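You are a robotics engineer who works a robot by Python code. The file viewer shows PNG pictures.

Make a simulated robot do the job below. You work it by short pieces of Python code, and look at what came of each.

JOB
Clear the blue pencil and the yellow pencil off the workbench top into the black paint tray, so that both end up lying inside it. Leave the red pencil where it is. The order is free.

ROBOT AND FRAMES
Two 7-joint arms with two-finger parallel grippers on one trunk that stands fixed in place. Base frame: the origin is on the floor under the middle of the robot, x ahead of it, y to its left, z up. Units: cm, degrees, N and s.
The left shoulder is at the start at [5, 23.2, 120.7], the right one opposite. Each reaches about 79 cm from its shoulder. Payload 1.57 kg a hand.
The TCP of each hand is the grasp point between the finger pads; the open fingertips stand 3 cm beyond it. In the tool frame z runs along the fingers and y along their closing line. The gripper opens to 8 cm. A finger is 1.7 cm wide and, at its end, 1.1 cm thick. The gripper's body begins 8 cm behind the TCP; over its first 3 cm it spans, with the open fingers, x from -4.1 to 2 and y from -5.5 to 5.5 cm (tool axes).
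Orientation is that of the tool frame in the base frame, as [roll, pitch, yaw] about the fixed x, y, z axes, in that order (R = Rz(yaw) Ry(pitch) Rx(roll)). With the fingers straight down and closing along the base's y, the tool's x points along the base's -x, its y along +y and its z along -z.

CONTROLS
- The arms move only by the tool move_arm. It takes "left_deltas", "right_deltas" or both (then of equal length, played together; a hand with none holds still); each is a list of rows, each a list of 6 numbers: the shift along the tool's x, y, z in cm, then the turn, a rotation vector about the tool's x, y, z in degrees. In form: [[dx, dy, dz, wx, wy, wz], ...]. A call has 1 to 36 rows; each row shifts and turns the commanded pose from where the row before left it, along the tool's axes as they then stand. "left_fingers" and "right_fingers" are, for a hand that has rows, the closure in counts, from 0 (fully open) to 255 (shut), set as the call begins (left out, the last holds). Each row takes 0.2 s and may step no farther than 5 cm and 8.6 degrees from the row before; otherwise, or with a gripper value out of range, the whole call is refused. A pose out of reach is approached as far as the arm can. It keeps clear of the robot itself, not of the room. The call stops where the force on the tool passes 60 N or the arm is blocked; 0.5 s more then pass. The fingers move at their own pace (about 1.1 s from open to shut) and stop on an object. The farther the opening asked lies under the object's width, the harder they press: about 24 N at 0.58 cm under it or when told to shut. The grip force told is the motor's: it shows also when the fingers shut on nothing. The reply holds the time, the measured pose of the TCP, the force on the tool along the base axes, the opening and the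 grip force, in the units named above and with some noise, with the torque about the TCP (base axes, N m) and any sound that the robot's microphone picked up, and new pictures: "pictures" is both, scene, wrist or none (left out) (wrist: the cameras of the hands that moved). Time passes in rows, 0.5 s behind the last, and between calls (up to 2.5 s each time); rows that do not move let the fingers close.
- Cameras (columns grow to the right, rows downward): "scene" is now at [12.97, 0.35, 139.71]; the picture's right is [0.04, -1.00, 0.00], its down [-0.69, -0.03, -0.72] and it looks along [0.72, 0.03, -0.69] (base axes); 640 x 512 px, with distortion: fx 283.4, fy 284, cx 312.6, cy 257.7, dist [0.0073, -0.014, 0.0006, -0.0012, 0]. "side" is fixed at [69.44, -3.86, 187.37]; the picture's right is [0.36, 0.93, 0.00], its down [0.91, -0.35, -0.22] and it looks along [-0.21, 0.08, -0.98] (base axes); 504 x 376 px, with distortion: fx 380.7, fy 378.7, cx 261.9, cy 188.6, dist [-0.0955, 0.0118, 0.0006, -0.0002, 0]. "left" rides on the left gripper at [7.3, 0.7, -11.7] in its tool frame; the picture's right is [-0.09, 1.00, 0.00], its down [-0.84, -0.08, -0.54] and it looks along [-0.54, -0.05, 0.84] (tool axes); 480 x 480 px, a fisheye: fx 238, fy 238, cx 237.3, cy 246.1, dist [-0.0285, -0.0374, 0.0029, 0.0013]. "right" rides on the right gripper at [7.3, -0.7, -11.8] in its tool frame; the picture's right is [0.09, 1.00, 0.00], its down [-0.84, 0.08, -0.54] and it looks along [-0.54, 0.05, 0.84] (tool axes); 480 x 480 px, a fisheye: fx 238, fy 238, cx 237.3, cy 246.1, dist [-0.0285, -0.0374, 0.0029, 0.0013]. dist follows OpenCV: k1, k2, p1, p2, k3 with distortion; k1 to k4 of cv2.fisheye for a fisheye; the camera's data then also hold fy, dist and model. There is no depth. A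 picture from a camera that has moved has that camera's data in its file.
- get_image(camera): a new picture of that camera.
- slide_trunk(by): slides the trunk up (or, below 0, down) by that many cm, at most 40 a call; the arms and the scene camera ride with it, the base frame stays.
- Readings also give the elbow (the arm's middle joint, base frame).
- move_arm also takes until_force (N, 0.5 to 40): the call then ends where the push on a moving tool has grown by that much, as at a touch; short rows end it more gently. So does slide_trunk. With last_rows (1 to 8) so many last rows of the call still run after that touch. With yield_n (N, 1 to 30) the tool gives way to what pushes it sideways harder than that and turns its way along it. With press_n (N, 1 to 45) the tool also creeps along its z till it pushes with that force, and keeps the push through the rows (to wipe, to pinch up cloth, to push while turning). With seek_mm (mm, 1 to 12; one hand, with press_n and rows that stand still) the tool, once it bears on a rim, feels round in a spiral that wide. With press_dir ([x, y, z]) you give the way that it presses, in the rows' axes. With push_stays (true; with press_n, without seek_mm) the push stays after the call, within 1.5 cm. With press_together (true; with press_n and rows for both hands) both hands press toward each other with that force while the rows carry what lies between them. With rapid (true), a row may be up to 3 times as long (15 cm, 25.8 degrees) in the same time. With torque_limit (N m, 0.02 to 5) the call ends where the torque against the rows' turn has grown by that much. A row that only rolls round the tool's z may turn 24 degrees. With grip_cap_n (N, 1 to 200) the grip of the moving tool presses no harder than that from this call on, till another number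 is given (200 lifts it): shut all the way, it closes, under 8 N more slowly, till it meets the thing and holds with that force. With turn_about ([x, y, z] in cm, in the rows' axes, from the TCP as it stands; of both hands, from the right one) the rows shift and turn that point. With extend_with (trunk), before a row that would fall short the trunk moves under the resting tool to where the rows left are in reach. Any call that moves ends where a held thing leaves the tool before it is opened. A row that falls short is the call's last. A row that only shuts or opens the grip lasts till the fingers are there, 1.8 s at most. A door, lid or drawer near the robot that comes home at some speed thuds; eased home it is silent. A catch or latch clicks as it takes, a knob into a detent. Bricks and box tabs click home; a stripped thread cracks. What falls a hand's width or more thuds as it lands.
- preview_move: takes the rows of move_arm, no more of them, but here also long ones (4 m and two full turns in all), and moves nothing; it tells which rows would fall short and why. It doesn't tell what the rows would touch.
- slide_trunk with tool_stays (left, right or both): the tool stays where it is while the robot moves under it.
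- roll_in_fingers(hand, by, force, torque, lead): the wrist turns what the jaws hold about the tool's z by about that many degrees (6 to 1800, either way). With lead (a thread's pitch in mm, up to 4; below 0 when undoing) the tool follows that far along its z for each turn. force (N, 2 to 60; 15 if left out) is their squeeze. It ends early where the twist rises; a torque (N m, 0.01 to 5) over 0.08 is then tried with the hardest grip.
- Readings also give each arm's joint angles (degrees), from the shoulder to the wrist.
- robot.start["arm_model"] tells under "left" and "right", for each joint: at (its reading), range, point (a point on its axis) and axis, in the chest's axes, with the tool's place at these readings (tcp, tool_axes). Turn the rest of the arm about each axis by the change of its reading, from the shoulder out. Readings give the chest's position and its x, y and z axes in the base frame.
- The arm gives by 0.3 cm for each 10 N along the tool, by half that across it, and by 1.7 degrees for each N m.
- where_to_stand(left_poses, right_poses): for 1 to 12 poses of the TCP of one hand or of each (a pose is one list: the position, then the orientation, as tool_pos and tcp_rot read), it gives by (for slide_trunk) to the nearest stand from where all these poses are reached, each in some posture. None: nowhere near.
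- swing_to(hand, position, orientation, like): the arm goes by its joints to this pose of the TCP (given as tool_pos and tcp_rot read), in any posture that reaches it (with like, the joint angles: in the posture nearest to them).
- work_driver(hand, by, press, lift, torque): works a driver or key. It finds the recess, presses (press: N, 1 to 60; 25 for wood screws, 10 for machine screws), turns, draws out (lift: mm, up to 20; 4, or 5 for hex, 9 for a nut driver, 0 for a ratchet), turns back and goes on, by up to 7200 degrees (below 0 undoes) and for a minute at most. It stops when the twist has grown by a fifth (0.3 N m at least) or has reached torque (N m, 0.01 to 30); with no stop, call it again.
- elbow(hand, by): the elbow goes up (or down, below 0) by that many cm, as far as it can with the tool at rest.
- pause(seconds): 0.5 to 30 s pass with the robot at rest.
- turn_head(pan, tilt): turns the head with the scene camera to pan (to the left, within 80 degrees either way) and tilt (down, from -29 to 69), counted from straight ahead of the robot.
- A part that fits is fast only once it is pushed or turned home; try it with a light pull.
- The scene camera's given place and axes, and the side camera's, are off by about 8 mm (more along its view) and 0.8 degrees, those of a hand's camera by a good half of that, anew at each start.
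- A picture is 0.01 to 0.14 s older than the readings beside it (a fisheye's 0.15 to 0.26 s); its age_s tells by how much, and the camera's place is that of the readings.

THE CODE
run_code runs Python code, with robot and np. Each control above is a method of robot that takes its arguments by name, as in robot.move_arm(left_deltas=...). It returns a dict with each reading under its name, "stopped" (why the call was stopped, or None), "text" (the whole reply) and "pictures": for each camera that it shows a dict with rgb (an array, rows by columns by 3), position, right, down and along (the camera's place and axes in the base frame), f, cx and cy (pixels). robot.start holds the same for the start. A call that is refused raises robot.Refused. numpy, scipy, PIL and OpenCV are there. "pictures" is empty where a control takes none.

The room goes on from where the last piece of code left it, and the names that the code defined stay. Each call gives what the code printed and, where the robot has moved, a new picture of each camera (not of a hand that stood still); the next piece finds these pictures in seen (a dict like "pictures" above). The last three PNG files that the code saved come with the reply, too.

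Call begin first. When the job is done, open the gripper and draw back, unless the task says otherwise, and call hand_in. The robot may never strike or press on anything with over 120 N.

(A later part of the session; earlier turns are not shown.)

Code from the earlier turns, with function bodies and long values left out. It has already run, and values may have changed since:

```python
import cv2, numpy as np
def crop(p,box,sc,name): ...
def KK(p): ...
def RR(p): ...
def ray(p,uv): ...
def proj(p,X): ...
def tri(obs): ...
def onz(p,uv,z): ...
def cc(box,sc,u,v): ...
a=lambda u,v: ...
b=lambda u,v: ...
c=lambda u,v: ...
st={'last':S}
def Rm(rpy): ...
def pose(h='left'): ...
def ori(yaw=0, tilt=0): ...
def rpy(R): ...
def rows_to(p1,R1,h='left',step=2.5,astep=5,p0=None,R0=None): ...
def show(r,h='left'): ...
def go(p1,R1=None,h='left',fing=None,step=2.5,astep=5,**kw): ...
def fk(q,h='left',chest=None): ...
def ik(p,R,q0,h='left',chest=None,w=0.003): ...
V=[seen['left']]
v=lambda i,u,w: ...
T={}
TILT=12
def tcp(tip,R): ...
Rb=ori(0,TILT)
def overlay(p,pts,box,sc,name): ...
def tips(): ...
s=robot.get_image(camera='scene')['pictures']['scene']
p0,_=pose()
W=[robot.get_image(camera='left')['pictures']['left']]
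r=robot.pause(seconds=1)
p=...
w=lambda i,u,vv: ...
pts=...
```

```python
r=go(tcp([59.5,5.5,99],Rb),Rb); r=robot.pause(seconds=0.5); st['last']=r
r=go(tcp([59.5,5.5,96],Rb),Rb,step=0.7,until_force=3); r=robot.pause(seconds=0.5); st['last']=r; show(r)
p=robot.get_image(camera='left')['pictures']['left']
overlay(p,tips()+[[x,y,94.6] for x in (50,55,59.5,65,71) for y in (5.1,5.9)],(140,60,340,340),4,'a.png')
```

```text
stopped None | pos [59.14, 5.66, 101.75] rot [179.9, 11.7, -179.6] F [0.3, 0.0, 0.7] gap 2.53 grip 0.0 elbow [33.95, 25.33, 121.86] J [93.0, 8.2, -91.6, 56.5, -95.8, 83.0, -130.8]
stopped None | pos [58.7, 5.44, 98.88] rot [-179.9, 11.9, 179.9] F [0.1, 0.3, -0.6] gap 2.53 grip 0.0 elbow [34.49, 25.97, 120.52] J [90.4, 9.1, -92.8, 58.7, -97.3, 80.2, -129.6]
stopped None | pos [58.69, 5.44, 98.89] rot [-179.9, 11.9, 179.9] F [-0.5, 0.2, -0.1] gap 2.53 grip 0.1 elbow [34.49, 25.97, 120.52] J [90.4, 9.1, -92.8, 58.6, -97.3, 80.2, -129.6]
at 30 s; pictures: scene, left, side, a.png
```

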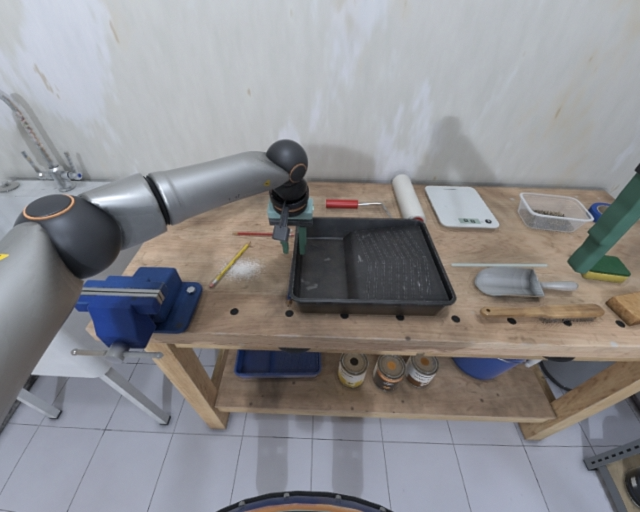

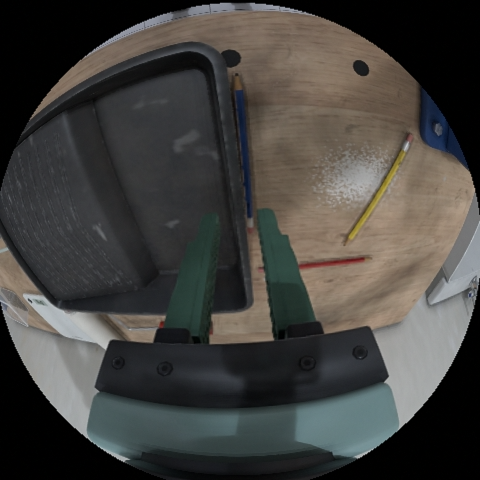

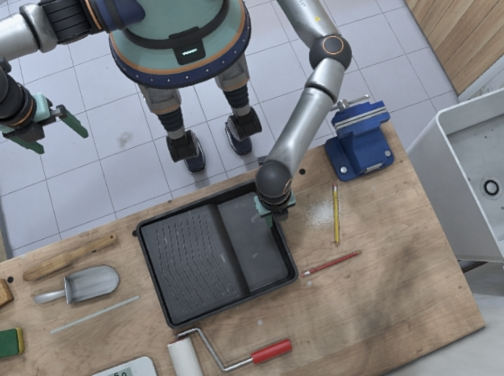

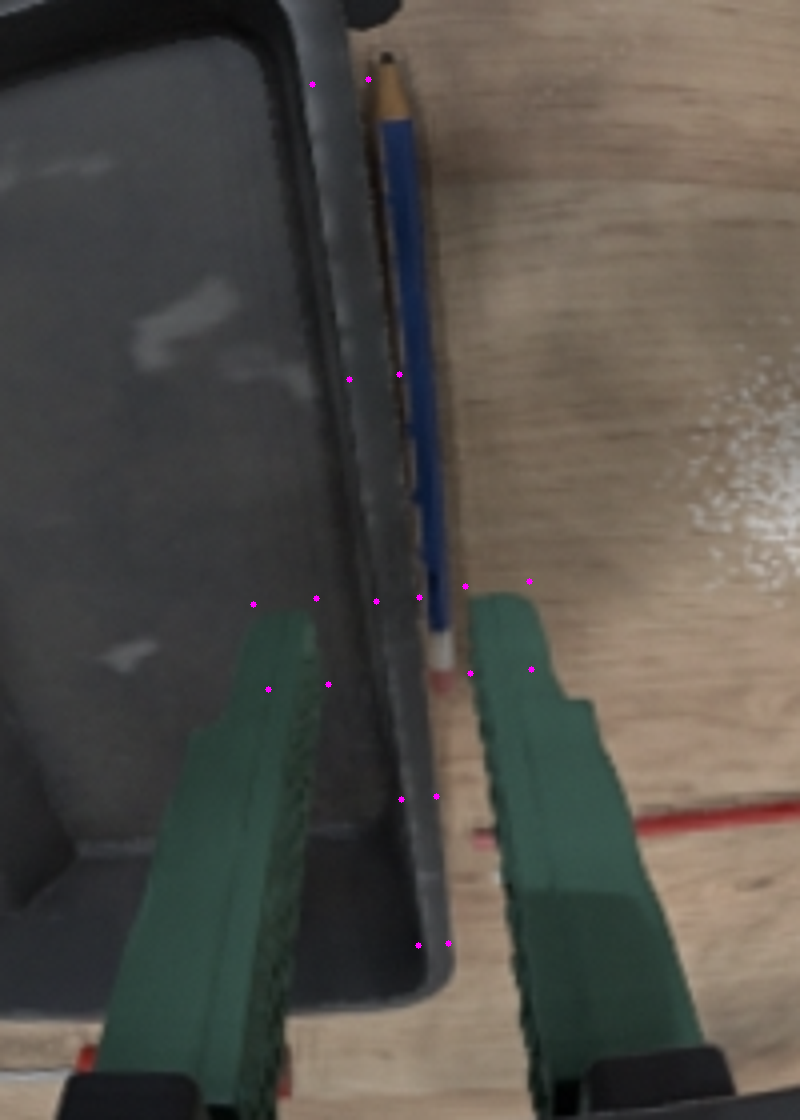

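```python
r=go(tcp([59.5,5.42,93.3],Rb),Rb,step=0.5,until_force=3)
if r['stopped'] is None:
    r=robot.move_arm(left_deltas=[[0]*6]*10,left_fingers=255,grip_cap_n=6); st['last']=r; show(r); print(r['text'][:400])
p=robot.get_image(camera='left')['pictures']['left']
crop(p,(140,60,340,340),4,'a.png')
```

```text
stopped None | pos [58.83, 5.5, 96.14] rot [180.0, 12.2, 179.9] F [0.1, 0.2, 0.5] gap 2.53 grip 0.1 elbow [34.55, 25.65, 119.03] J [87.8, 8.8, -94.1, 58.1, -99.0, 77.2, -129.3]
stopped None | pos [58.84, 5.49, 96.15] rot [-179.8, 12.4, -179.9] F [0.4, 1.2, -1.2] gap 1.0 grip 10.8 elbow [34.35, 25.9, 118.94] J [87.8, 8.9, -94.0, 58.1, -99.0, 77.1, -129.2]
t: 35.0
left_tool_pos: [58.84, 5.49, 96.15]
left_tcp_rot: [-179.8, 12.4, -179.9]
left_ft_force: [0.4, 1.2, -1.2]
left_mean force: [0.16, -0.07, 0.08]
left_ft_torque: [-0.12, 0.0, 0.15]
left_finger_gap: 1.0
left_grasp_force: 10.8
left_joint angles: [87.8, 8.9, -94.0, 58.1, -99.0, 77.1, -129.2]
left_elbow: [34.35, 25.9, 118.94]
right_tool_pos: [32.9, -30.06, 123.03]
right_tcp_rot: [179.9, 0.1, 179.9
at 35 s; pictures: scene, left, side, a.png
```

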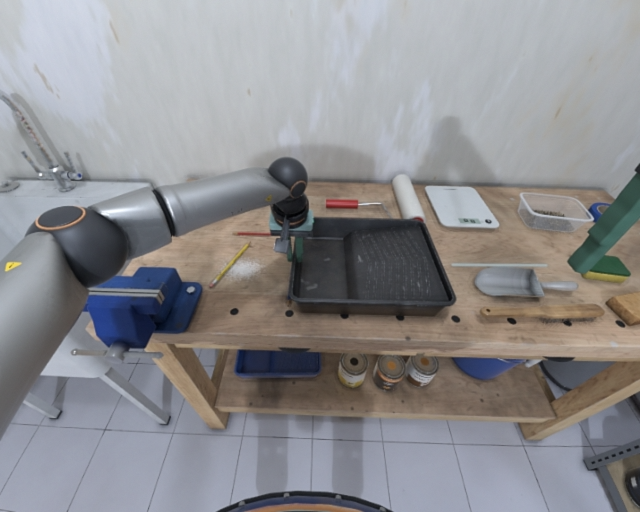

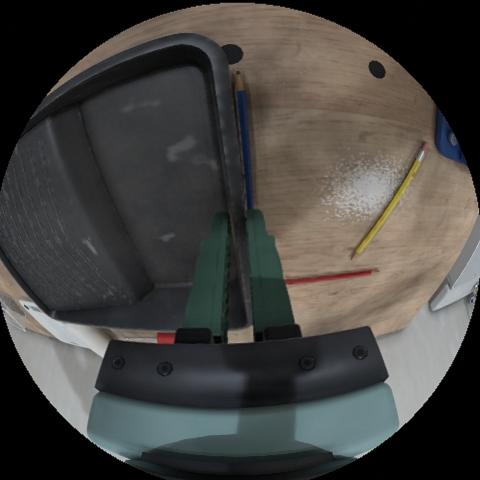

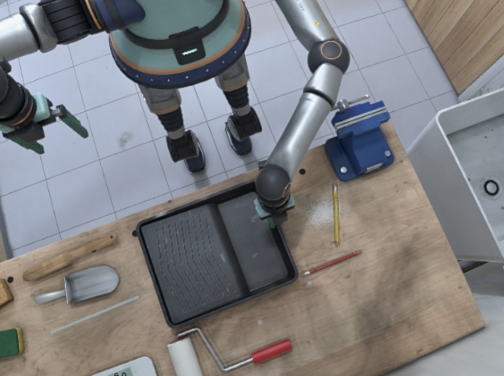

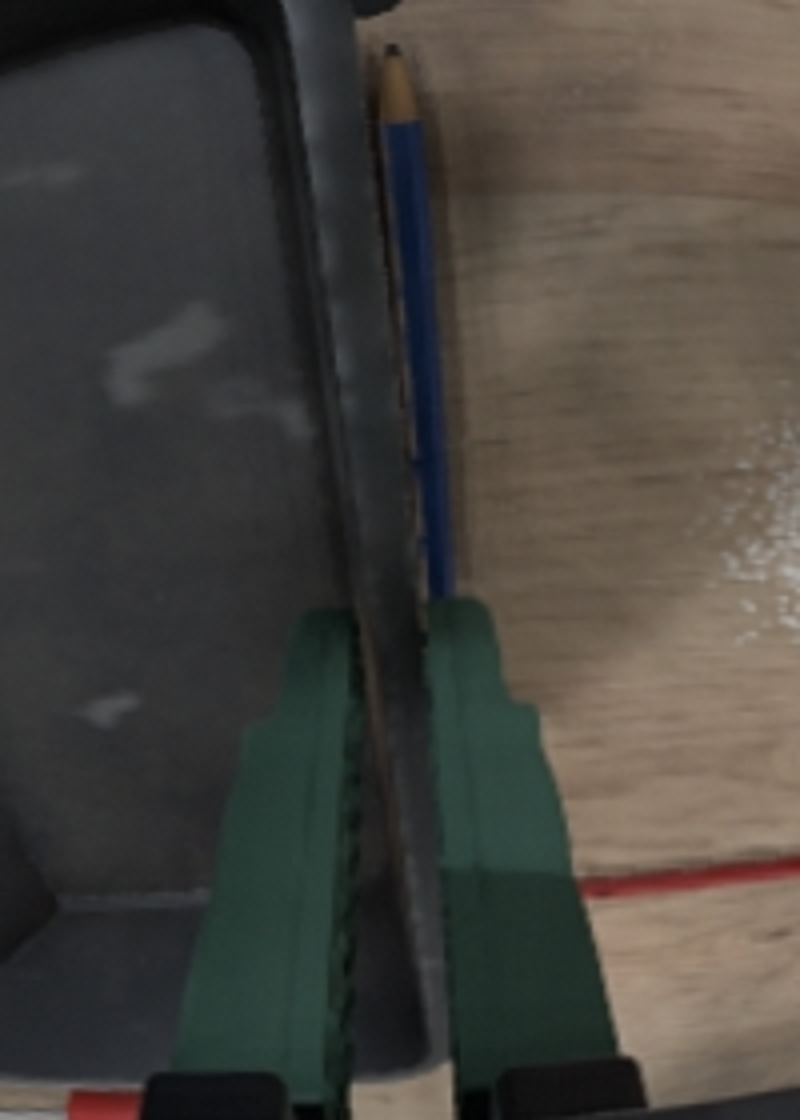

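```python
p0,R0=pose()
r=go(p0+[-1.7,-3.15,0.03],None,step=0.3,until_force=10); print(r['text'][:300])
```

```text
stopped None | pos [57.12, 2.38, 96.29] rot [180.0, 12.2, -179.8] F [-0.1, -0.5, 0.1] gap 1.0 grip 11.1 elbow [34.48, 24.16, 119.12] J [88.0, 5.9, -94.4, 60.0, -99.6, 78.0, -124.2]
t: 37.8
left_tool_pos: [57.12, 2.38, 96.29]
left_tcp_rot: [180.0, 12.2, -179.8]
left_ft_force: [-0.1, -0.5, 0.1]
left_ft_torque: [-0.14, 0.0, 0.07]
left_finger_gap: 1.0
left_grasp_force: 11.1
left_joint angles: [88.0, 5.9, -94.4, 60.0, -99.6, 78.0, -124.2]
left_elbow: [34.48, 24.16, 119.12]
right_to
at 38 s; pictures: scene, left, side
```

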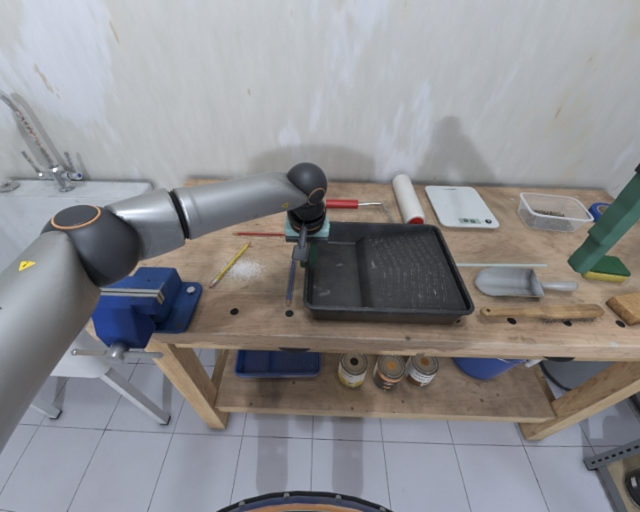

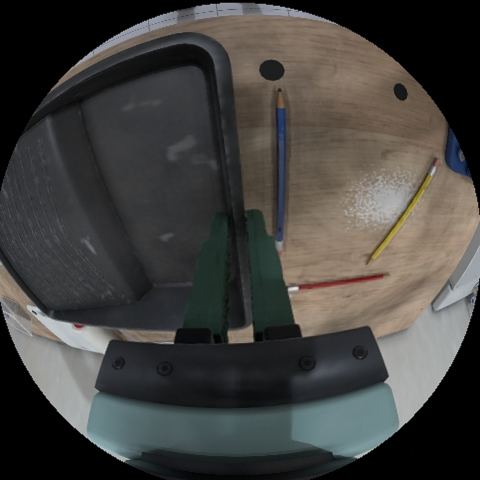

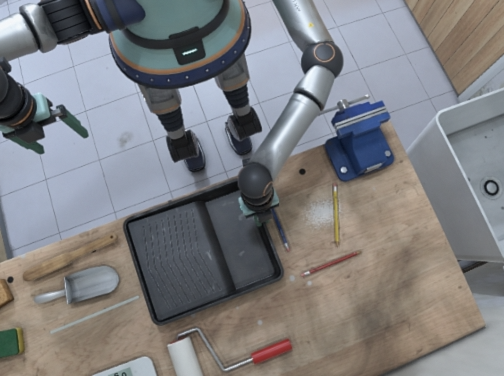

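```python
def hold(n=5,fing=None,**kw):
    a={} if fing is None else {'left_fingers':fing}
    r=robot.move_arm(left_deltas=[[0]*6]*n,**a,**kw); st['last']=r; show(r); return r
hold(7,182)
p0,_=pose()
r=go(p0+[0,0,3.5],Rb,step=0.7,until_force=5)
r=go(tcp([57.8,6.4,96.3],Rb),Rb,step=1.0); r=hold(2)
p=robot.get_image(camera='left')['pictures']['left']
overlay(p,tips()+[[51.55,6.36,88.5],[65.2,6.28,88.5]]+[[x,2.75,94.6] for x in (50,55,59.5,65,69)],(140,60,340,340),4,'a.png')
```

```text
stopped None | pos [57.11, 2.38, 96.29] rot [180.0, 12.2, -179.8] F [-0.5, -0.1, -0.2] gap 2.31 grip 0.2 elbow [34.48, 24.16, 119.12] J [88.0, 5.9, -94.4, 60.0, -99.6, 78.0, -124.2]
stopped None | pos [57.27, 2.24, 99.88] rot [179.9, 12.2, 179.6] F [-0.3, -0.1, -0.3] gap 2.31 grip 0.1 elbow [34.71, 24.16, 120.99] J [91.3, 5.9, -92.7, 60.1, -97.5, 81.3, -125.3]
stopped None | pos [57.05, 6.52, 99.13] rot [-180.0, 11.8, -179.8] F [0.1, 0.4, -0.2] gap 2.31 grip 0.0 elbow [34.28, 28.3, 120.73] J [90.8, 13.4, -93.1, 66.8, -97.7, 80.7, -125.7]
stopped None | pos [57.05, 6.51, 99.13] rot [-180.0, 11.8, -179.8] F [0.2, 0.1, -0.1] gap 2.31 grip 0.1 elbow [34.28, 28.3, 120.73] J [90.8, 13.4, -93.1, 66.7, -97.7, 80.7, -125.7]
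at 43 s; pictures: scene, left, side, a.png
```

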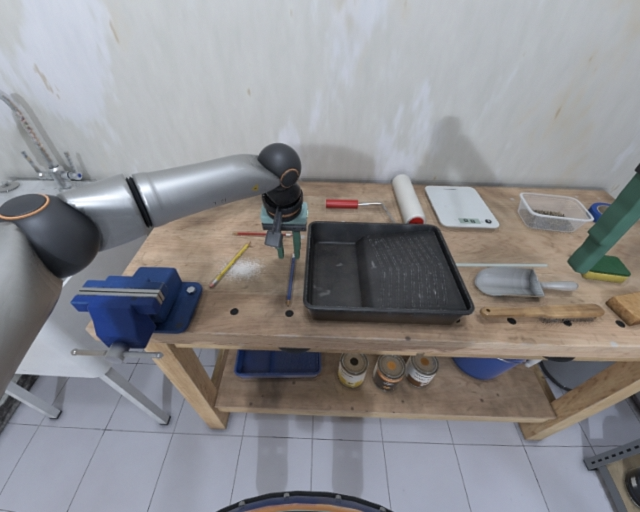

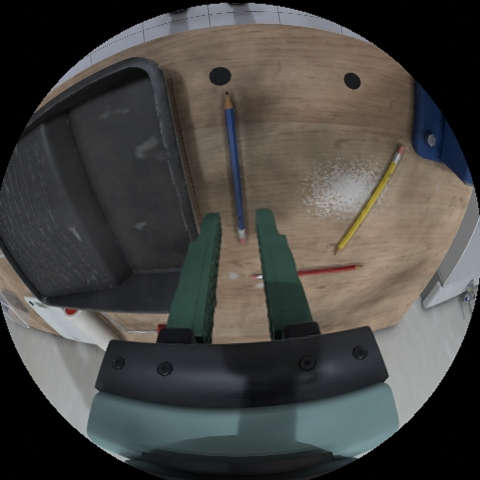

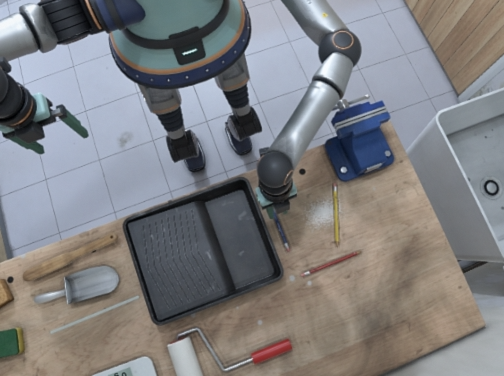

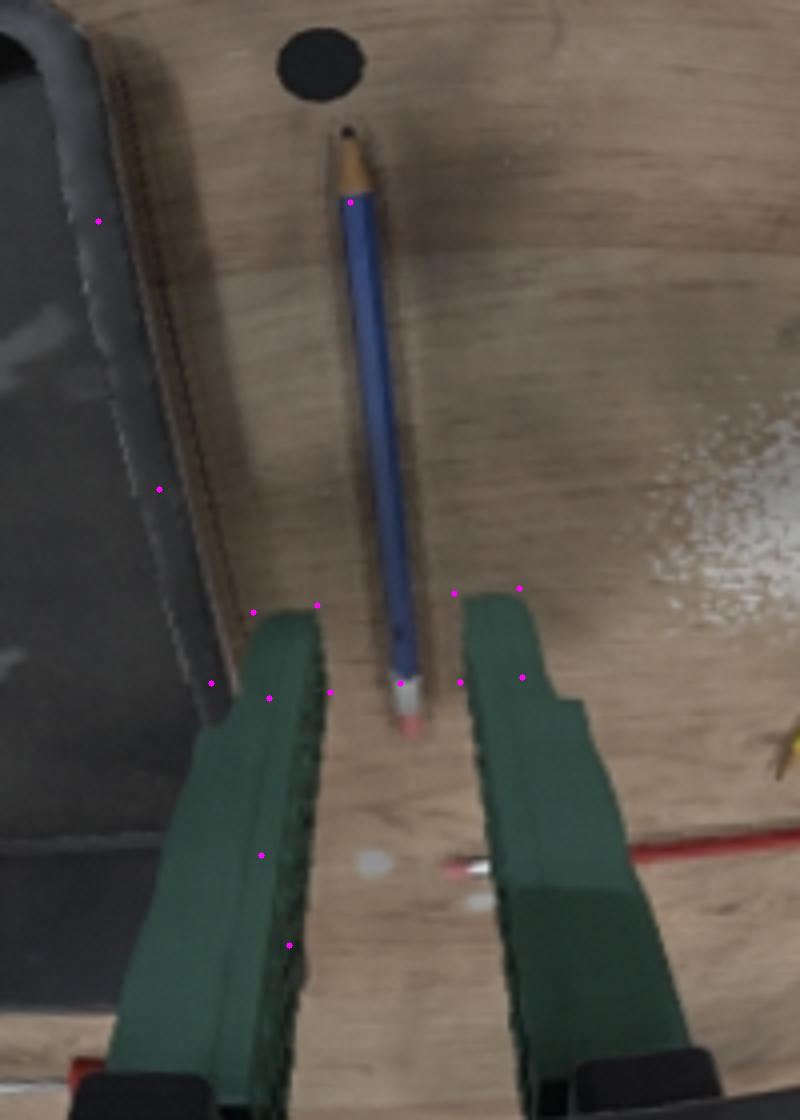

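```python
r=go(tcp([58.0,6.42,89.8],Rb),Rb,step=0.5,until_force=3); r=hold(2)
p=robot.get_image(camera='left')['pictures']['left']
overlay(p,tips()+[[51.55,6.36,88.5],[65.2,6.28,88.5]],(140,60,340,340),4,'a.png')
```

```text
stopped None | pos [57.35, 6.41, 92.69] rot [180.0, 11.8, -180.0] F [-0.4, 0.3, 0.0] gap 2.31 grip 0.0 elbow [34.31, 27.22, 117.33] J [84.6, 11.7, -95.8, 63.0, -101.1, 74.4, -126.2]
stopped None | pos [57.35, 6.4, 92.71] rot [-179.9, 11.9, -179.9] F [-1.0, 0.0, 0.2] gap 2.31 grip 0.1 elbow [34.31, 27.22, 117.33] J [84.6, 11.7, -95.8, 63.0, -101.2, 74.4, -126.2]
at 47 s; pictures: scene, left, side, a.png
```

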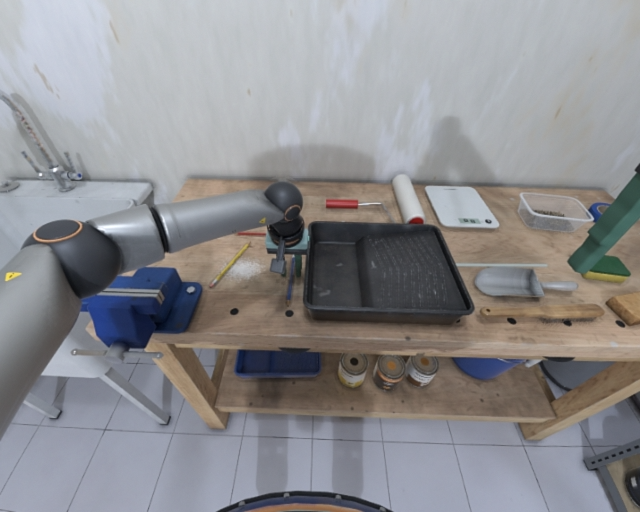

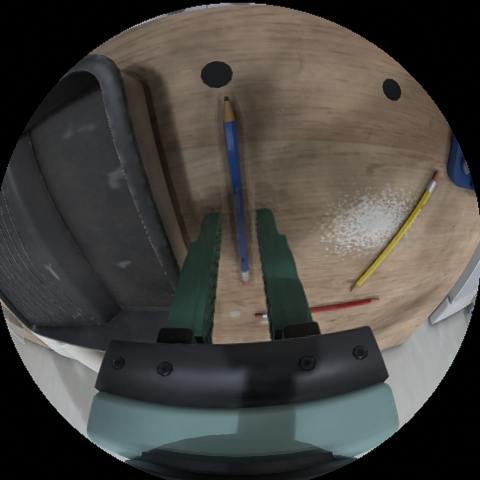

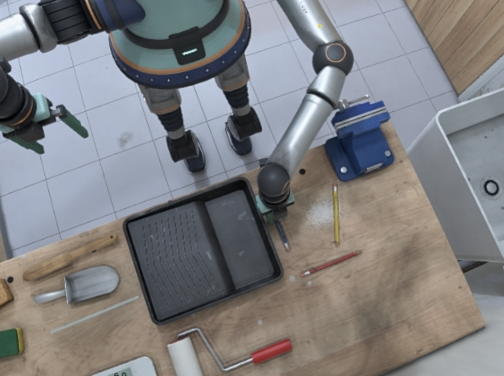

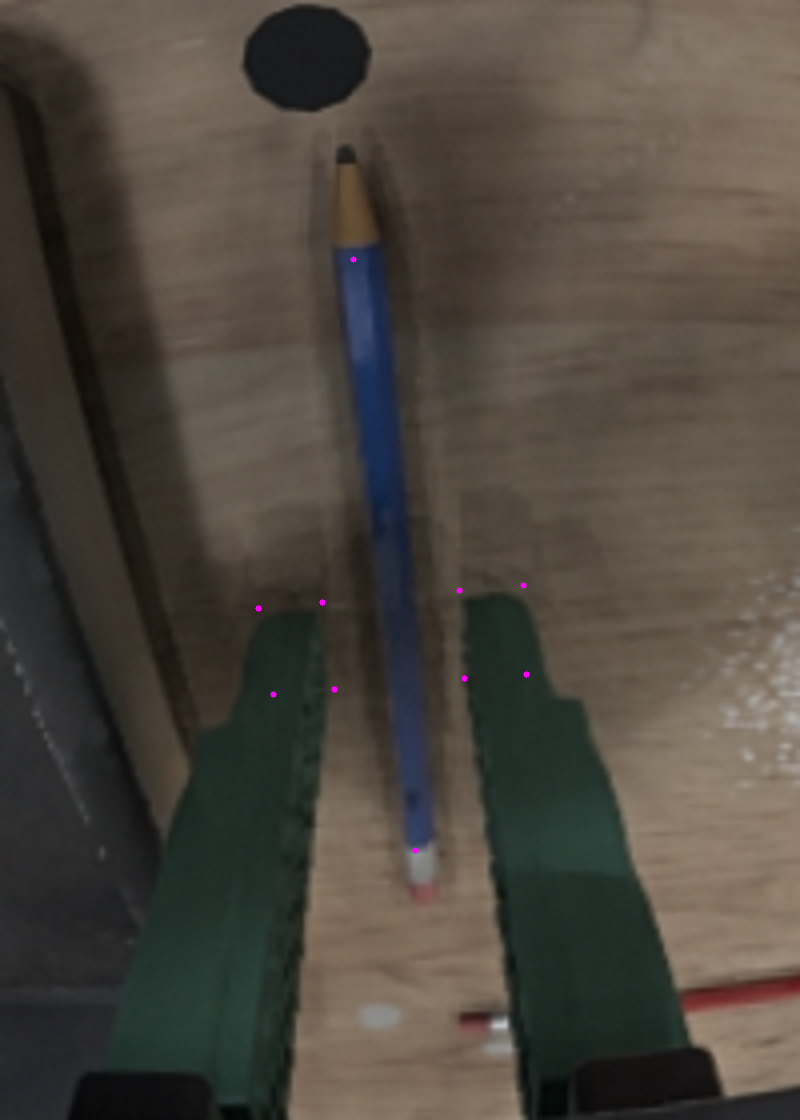

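```python
p0,_=pose()
r=go(p0+[0,0,-2.4],None,step=0.12,until_force=2.5); r=hold(3); print(r['left_mean force'])
```

```text
stopped stopped in row 17 (left hand): the force on the tool changed by as much as was asked; the commanded pose now lies on the row's line, as far along as the tool got | pos [57.46, 6.52, 91.02] rot [-180.0, 11.7, -179.9] F [0.7, -0.5, -0.4] gap 2.31 grip 0.1 elbow [34.0, 27.16, 116.35] J [83.1, 11.4, -96.5, 62.1, -101.9, 72.8, -126.4]
stopped None | pos [57.42, 6.36, 91.07] rot [180.0, 11.8, -179.9] F [0.5, -0.3, -0.5] gap 2.31 grip 0.1 elbow [34.08, 26.95, 116.66] J [83.1, 11.3, -96.5, 62.0, -102.0, 72.8, -126.3]
[-0.43, 0.15, 0.09]
at 51 s; pictures: scene, left, side
```

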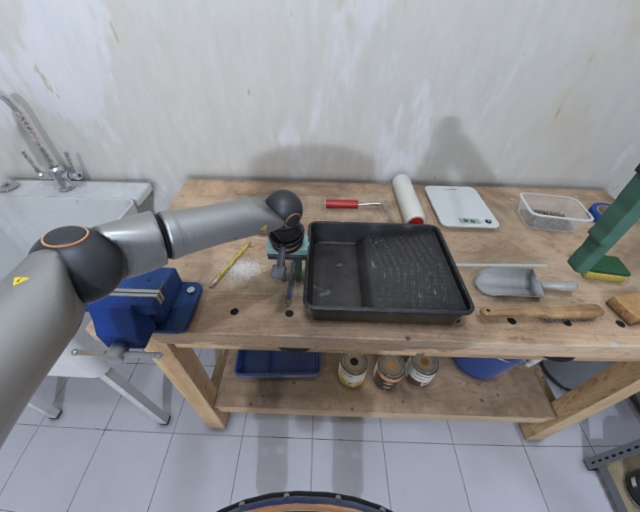

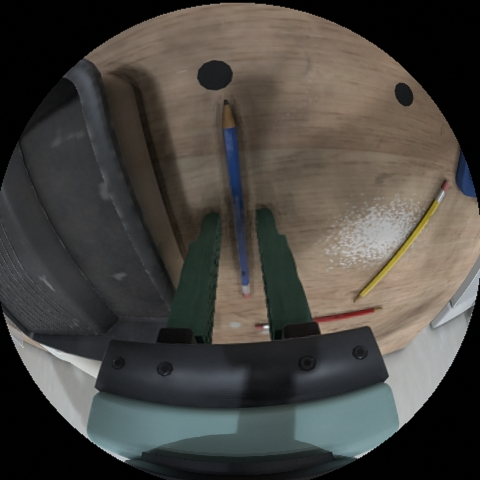

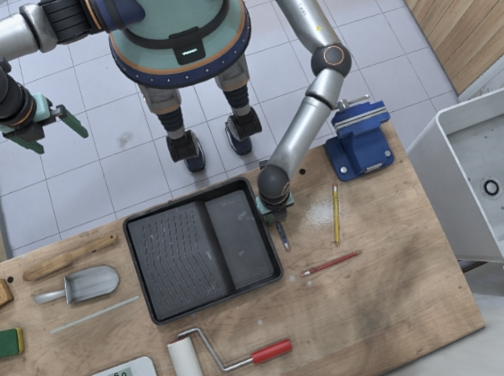

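```python
r=hold(8,255,grip_cap_n=12); print(r['left_mean force'])
p0,_=pose()
if 0.3<r['left_finger_gap']<1.0:
    r=go(p0+[0,0,2.5],None,step=0.4); r=hold(2)
p=robot.get_image(camera='left')['pictures']['left']
crop(p,(140,60,340,340),4,'a.png')
```

```text
stopped None | pos [57.41, 6.35, 91.09] rot [180.0, 11.8, -180.0] F [0.5, 0.9, -0.1] gap 0.68 grip 14.9 elbow [34.08, 26.95, 116.66] J [83.2, 11.3, -96.5, 62.2, -102.0, 72.8, -126.3]
[0.04, -0.09, -0.09]
stopped None | pos [57.31, 6.57, 93.67] rot [180.0, 11.9, -180.0] F [0.6, 0.2, -0.6] gap 0.68 grip 13.9 elbow [33.98, 27.63, 118.07] J [85.5, 12.3, -95.5, 64.2, -100.8, 75.2, -125.9]
stopped None | pos [57.32, 6.58, 93.65] rot [180.0, 11.8, -180.0] F [0.0, -0.6, 0.3] gap 0.68 grip 14.7 elbow [33.98, 27.63, 118.07] J [85.5, 12.3, -95.5, 64.1, -100.8, 75.2, -126.0]
at 56 s; pictures: scene, left, side, a.png
```

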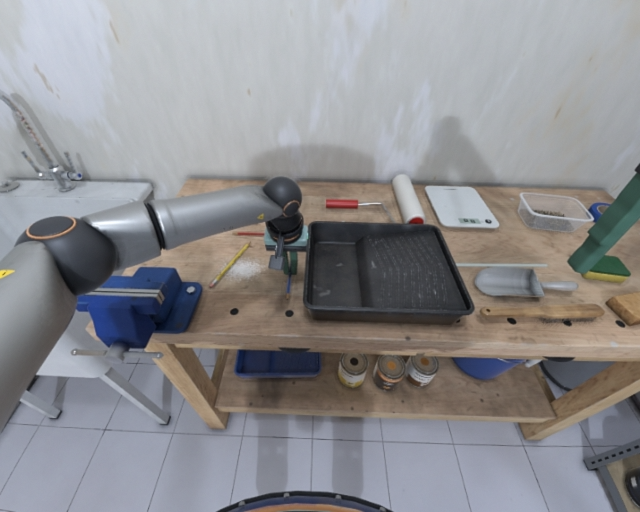

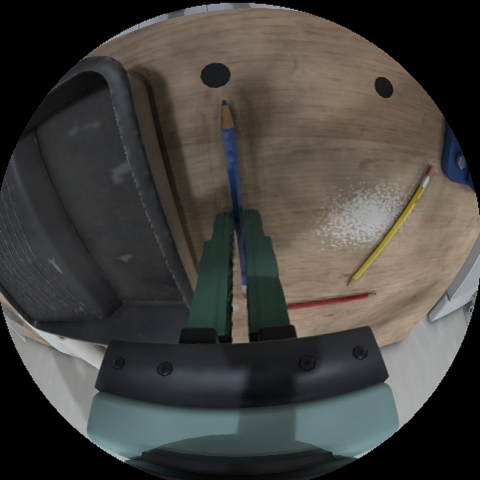

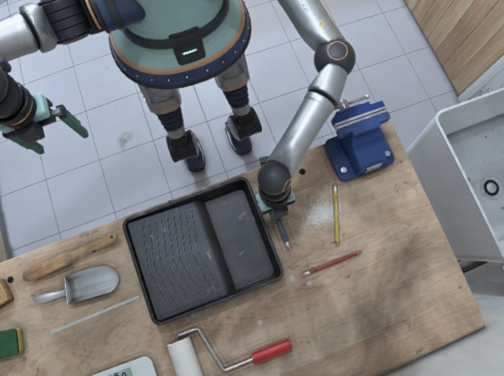

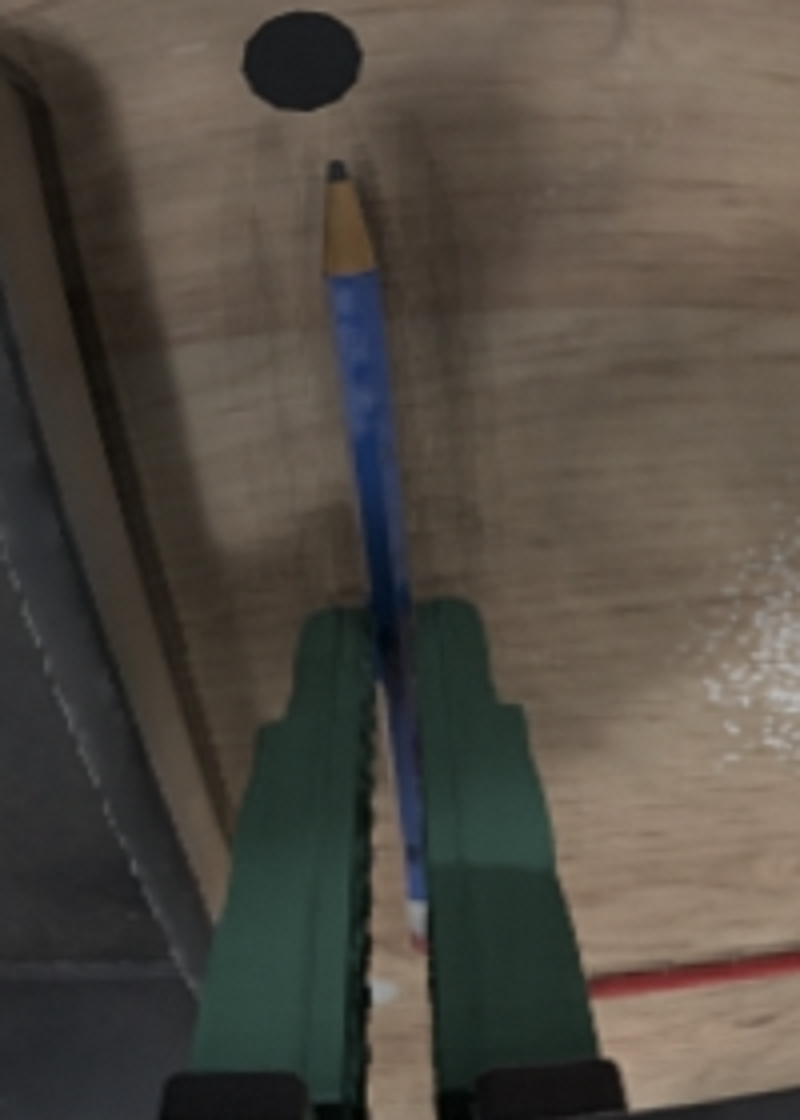

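```python
p0,_=pose()
r=go([57.3,6.5,101.5],Rb,step=1.2)
pv=robot.preview_move(left_deltas=rows_to([57.3,-5.8,101.5],Rb,step=1.2))['text']; print(pv)
if pv.startswith('every'):
    r=go([57.3,-5.8,101.5],Rb,step=1.2); r=hold(2)
p=robot.get_image(camera='left')['pictures']['left']
pp,_=pose()
overlay(p,[[x,y,88.4] for x in (47.5,59,71.4) for y in (-10,0.9)]+[[49.9,pp[1],88.7],[67.4,pp[1],88.7]],(100,40,380,340),4,'a.png')
```

```text
stopped None | pos [57.35, 6.19, 101.39] rot [-179.9, 12.4, -179.9] F [0.0, 0.7, -0.1] gap 0.68 grip 14.2 elbow [34.0, 27.89, 122.1] J [92.9, 12.9, -92.0, 66.1, -96.8, 82.5, -126.3]
every row is in reach
stopped None | pos [57.24, -5.7, 101.41] rot [-179.9, 11.5, 179.9] F [-0.6, -0.7, 0.1] gap 0.68 grip 14.5 elbow [33.38, 15.15, 121.64] J [92.4, -12.4, -91.6, 38.0, -95.9, 83.2, -129.1]
stopped None | pos [57.21, -5.72, 101.41] rot [-179.9, 11.6, 179.8] F [0.2, 0.7, 0.6] gap 0.68 grip 15.0 elbow [33.33, 14.9, 121.72] J [92.4, -12.2, -91.7, 38.4, -95.9, 83.1, -128.9]
at 61 s; pictures: scene, left, side, a.png
```

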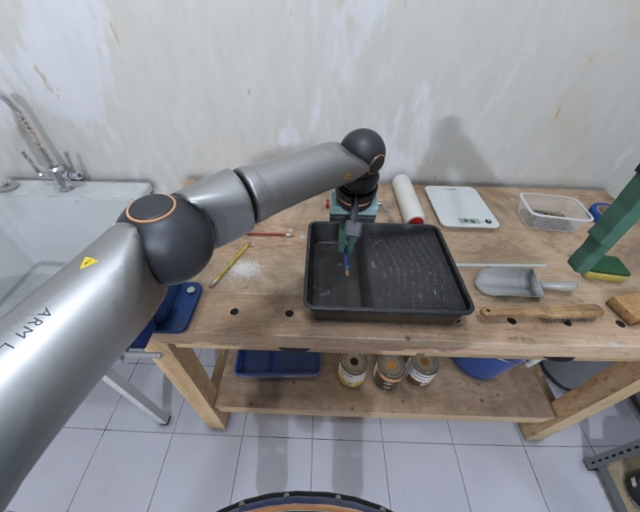

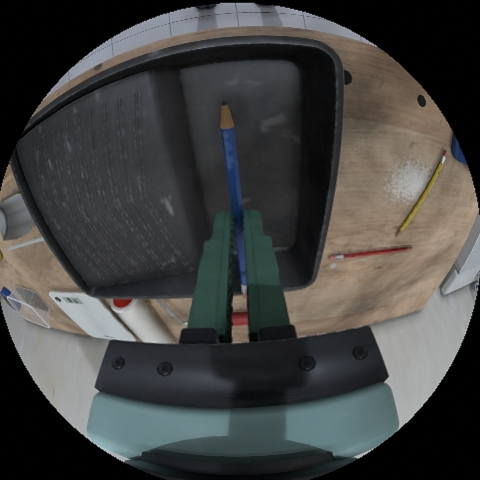

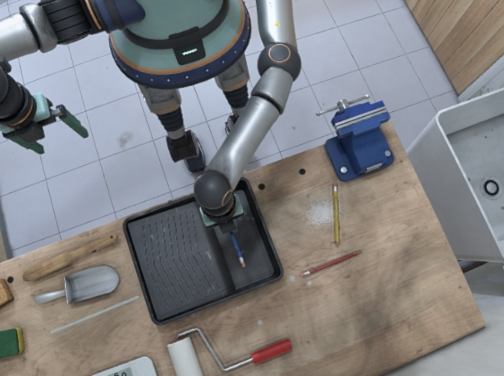

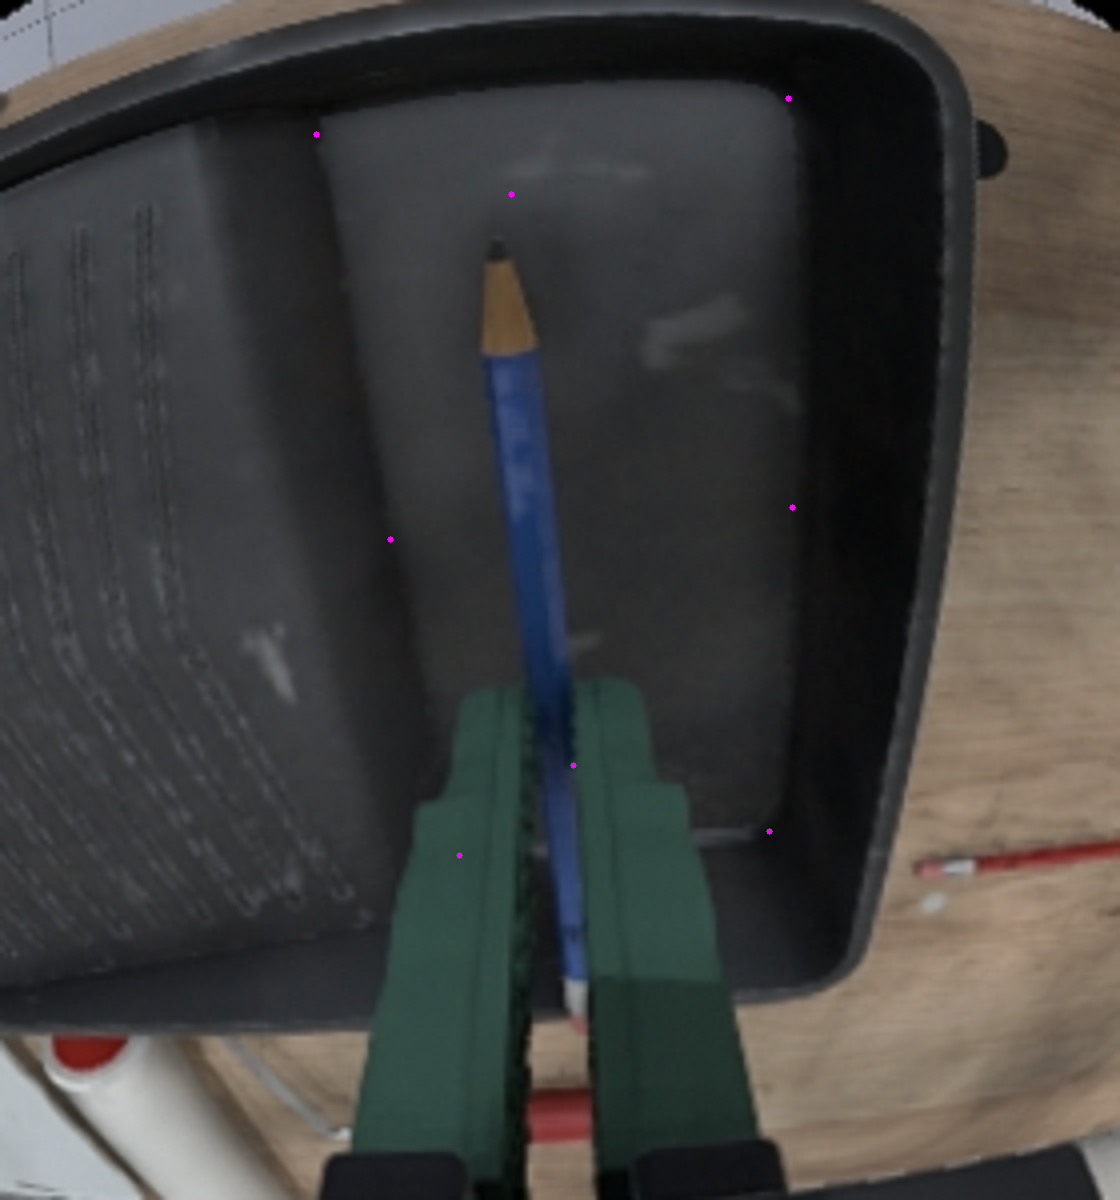

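```python
pv=robot.preview_move(left_deltas=rows_to([57.3,-5.8,91.0],Rb,step=1.0))['text']; print(pv)
if pv.startswith('every'):
    r=go([57.3,-5.8,92.3],Rb,step=0.6,until_force=3)
    if r['stopped'] is None:
        p0,_=pose(); r=go([p0[0],p0[1],90.9],None,step=0.1,until_force=2.2)
    r=hold(3); print(r['left_mean force'])
```

```text
every row is in reach
stopped None | pos [57.25, -5.63, 92.35] rot [180.0, 12.2, 179.8] F [-0.7, 0.7, -0.8] gap 0.68 grip 13.7 elbow [32.79, 14.56, 116.42] J [83.2, -13.5, -96.2, 35.3, -99.7, 74.2, -128.9]
stopped stopped in row 12 (left hand): the force on the tool changed by as much as was asked; the commanded pose now lies on the row's line, as far along as the tool got | pos [57.42, -5.65, 91.51] rot [180.0, 12.2, 179.9] F [-0.2, -0.1, 0.7] gap 0.68 grip 14.2 elbow [33.1, 14.38, 116.42] J [82.3, -13.9, -96.5, 34.2, -100.0, 73.3, -129.3]
stopped None | pos [57.27, -5.61, 91.52] rot [180.0, 12.2, 179.9] F [0.9, 1.5, 0.8] gap 0.68 grip 14.4 elbow [33.05, 14.25, 116.61] J [82.2, -14.2, -96.5, 33.8, -99.9, 73.3, -129.4]
[0.02, 0.17, -0.49]
at 69 s; pictures: scene, left, side
```

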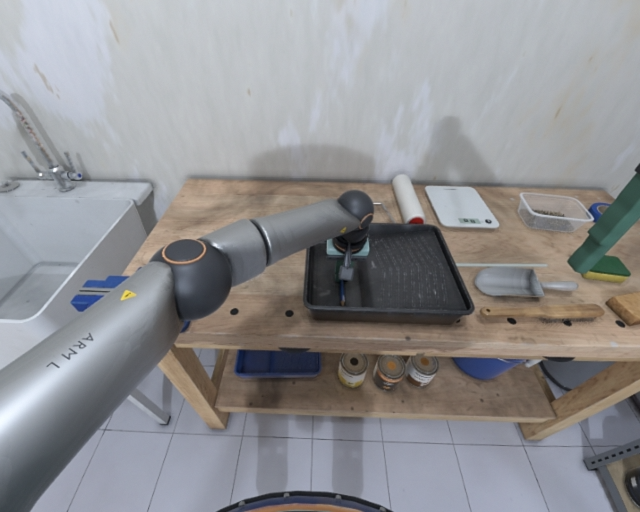

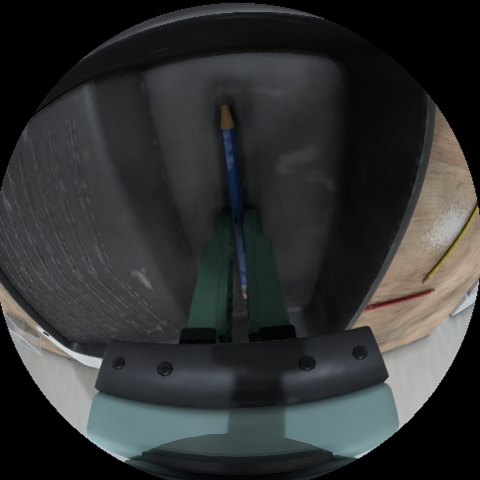

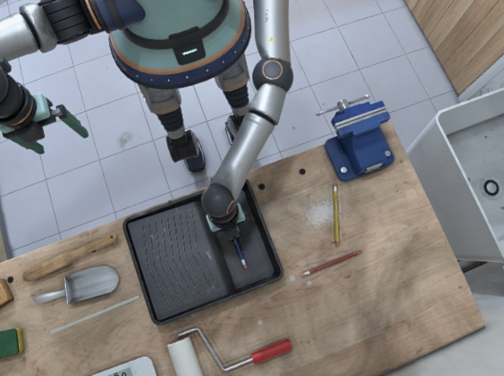

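```python
r=hold(6,190)
p0,_=pose()
r=go(p0+[0,0,4],Rb,step=0.6,until_force=5)
r=go([57,-5.5,103],Rb,step=1.5); r=hold(2)
p=robot.get_image(camera='left')['pictures']['left']; crop(p,(100,40,380,340),4,'a.png')
ya,yb=np.array([56.85,24.1,88.35]),np.array([69.7,19.25,88.35])
yaw=np.degrees(np.arctan2(*(yb-ya)[[1,0]])); Ry=ori(yaw,TILT); print(yaw)
gy=np.array([62.4,22.0])
rows=rows_to(tcp([*gy,100],Ry),Ry)
rows+=rows_to(tcp([*gy,88],Ry),Ry,p0=tcp([*gy,100],Ry),R0=Ry)
pv=robot.preview_move(left_deltas=rows)['text']; print(pv)
if pv.startswith('every'):
    r=go(tcp([*gy,100],Ry),Ry,fing=165); r=hold(2)
    p=robot.get_image(camera='left')['pictures']['left']; Y=[p]
    overlay(p,tips()+[ya,yb],(140,40,380,320),4,'b.png')
```

```text
stopped None | pos [57.27, -5.63, 91.53] rot [179.4, 12.0, 179.9] F [-0.6, -0.4, 0.3] gap 2.09 grip 0.1 elbow [32.67, 13.87, 116.28] J [82.2, -14.8, -96.7, 32.9, -100.0, 73.6, -129.8]
stopped None | pos [57.6, -5.56, 95.53] rot [179.9, 12.1, 179.9] F [0.1, 0.0, 0.8] gap 2.09 grip 0.0 elbow [32.87, 14.79, 118.69] J [86.6, -12.6, -94.9, 37.3, -98.4, 77.2, -128.5]
stopped None | pos [56.85, -5.47, 103.13] rot [-179.5, 12.2, -179.8] F [-0.3, 0.5, 0.2] gap 2.09 grip 0.1 elbow [33.59, 16.12, 122.54] J [94.3, -10.0, -91.3, 42.8, -95.1, 84.0, -126.8]
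stopped None | pos [56.86, -5.47, 103.09] rot [-179.5, 12.2, -179.8] F [-0.3, -0.4, 0.0] gap 2.09 grip 0.0 elbow [33.81, 16.02, 122.44] J [94.3, -10.1, -91.3, 42.7, -95.1, 84.0, -126.8]
-20.67810677227639
every row is in reach
stopped None | pos [61.79, 22.24, 102.97] rot [179.8, 12.2, 159.0] F [-0.9, 0.1, -0.5] gap 2.88 grip 0.1 elbow [31.58, 35.55, 121.73] J [92.6, 29.0, -88.8, 57.8, -91.3, 81.3, -172.0]
stopped None | pos [61.78, 22.21, 102.95] rot [179.8, 12.2, 159.0] F [-1.1, -0.6, -0.3] gap 2.88 grip 0.0 elbow [31.58, 35.55, 121.73] J [92.6, 29.0, -88.8, 57.8, -91.3, 81.3, -171.9]
at 77 s; pictures: scene, left, side, a.png, b.png
```

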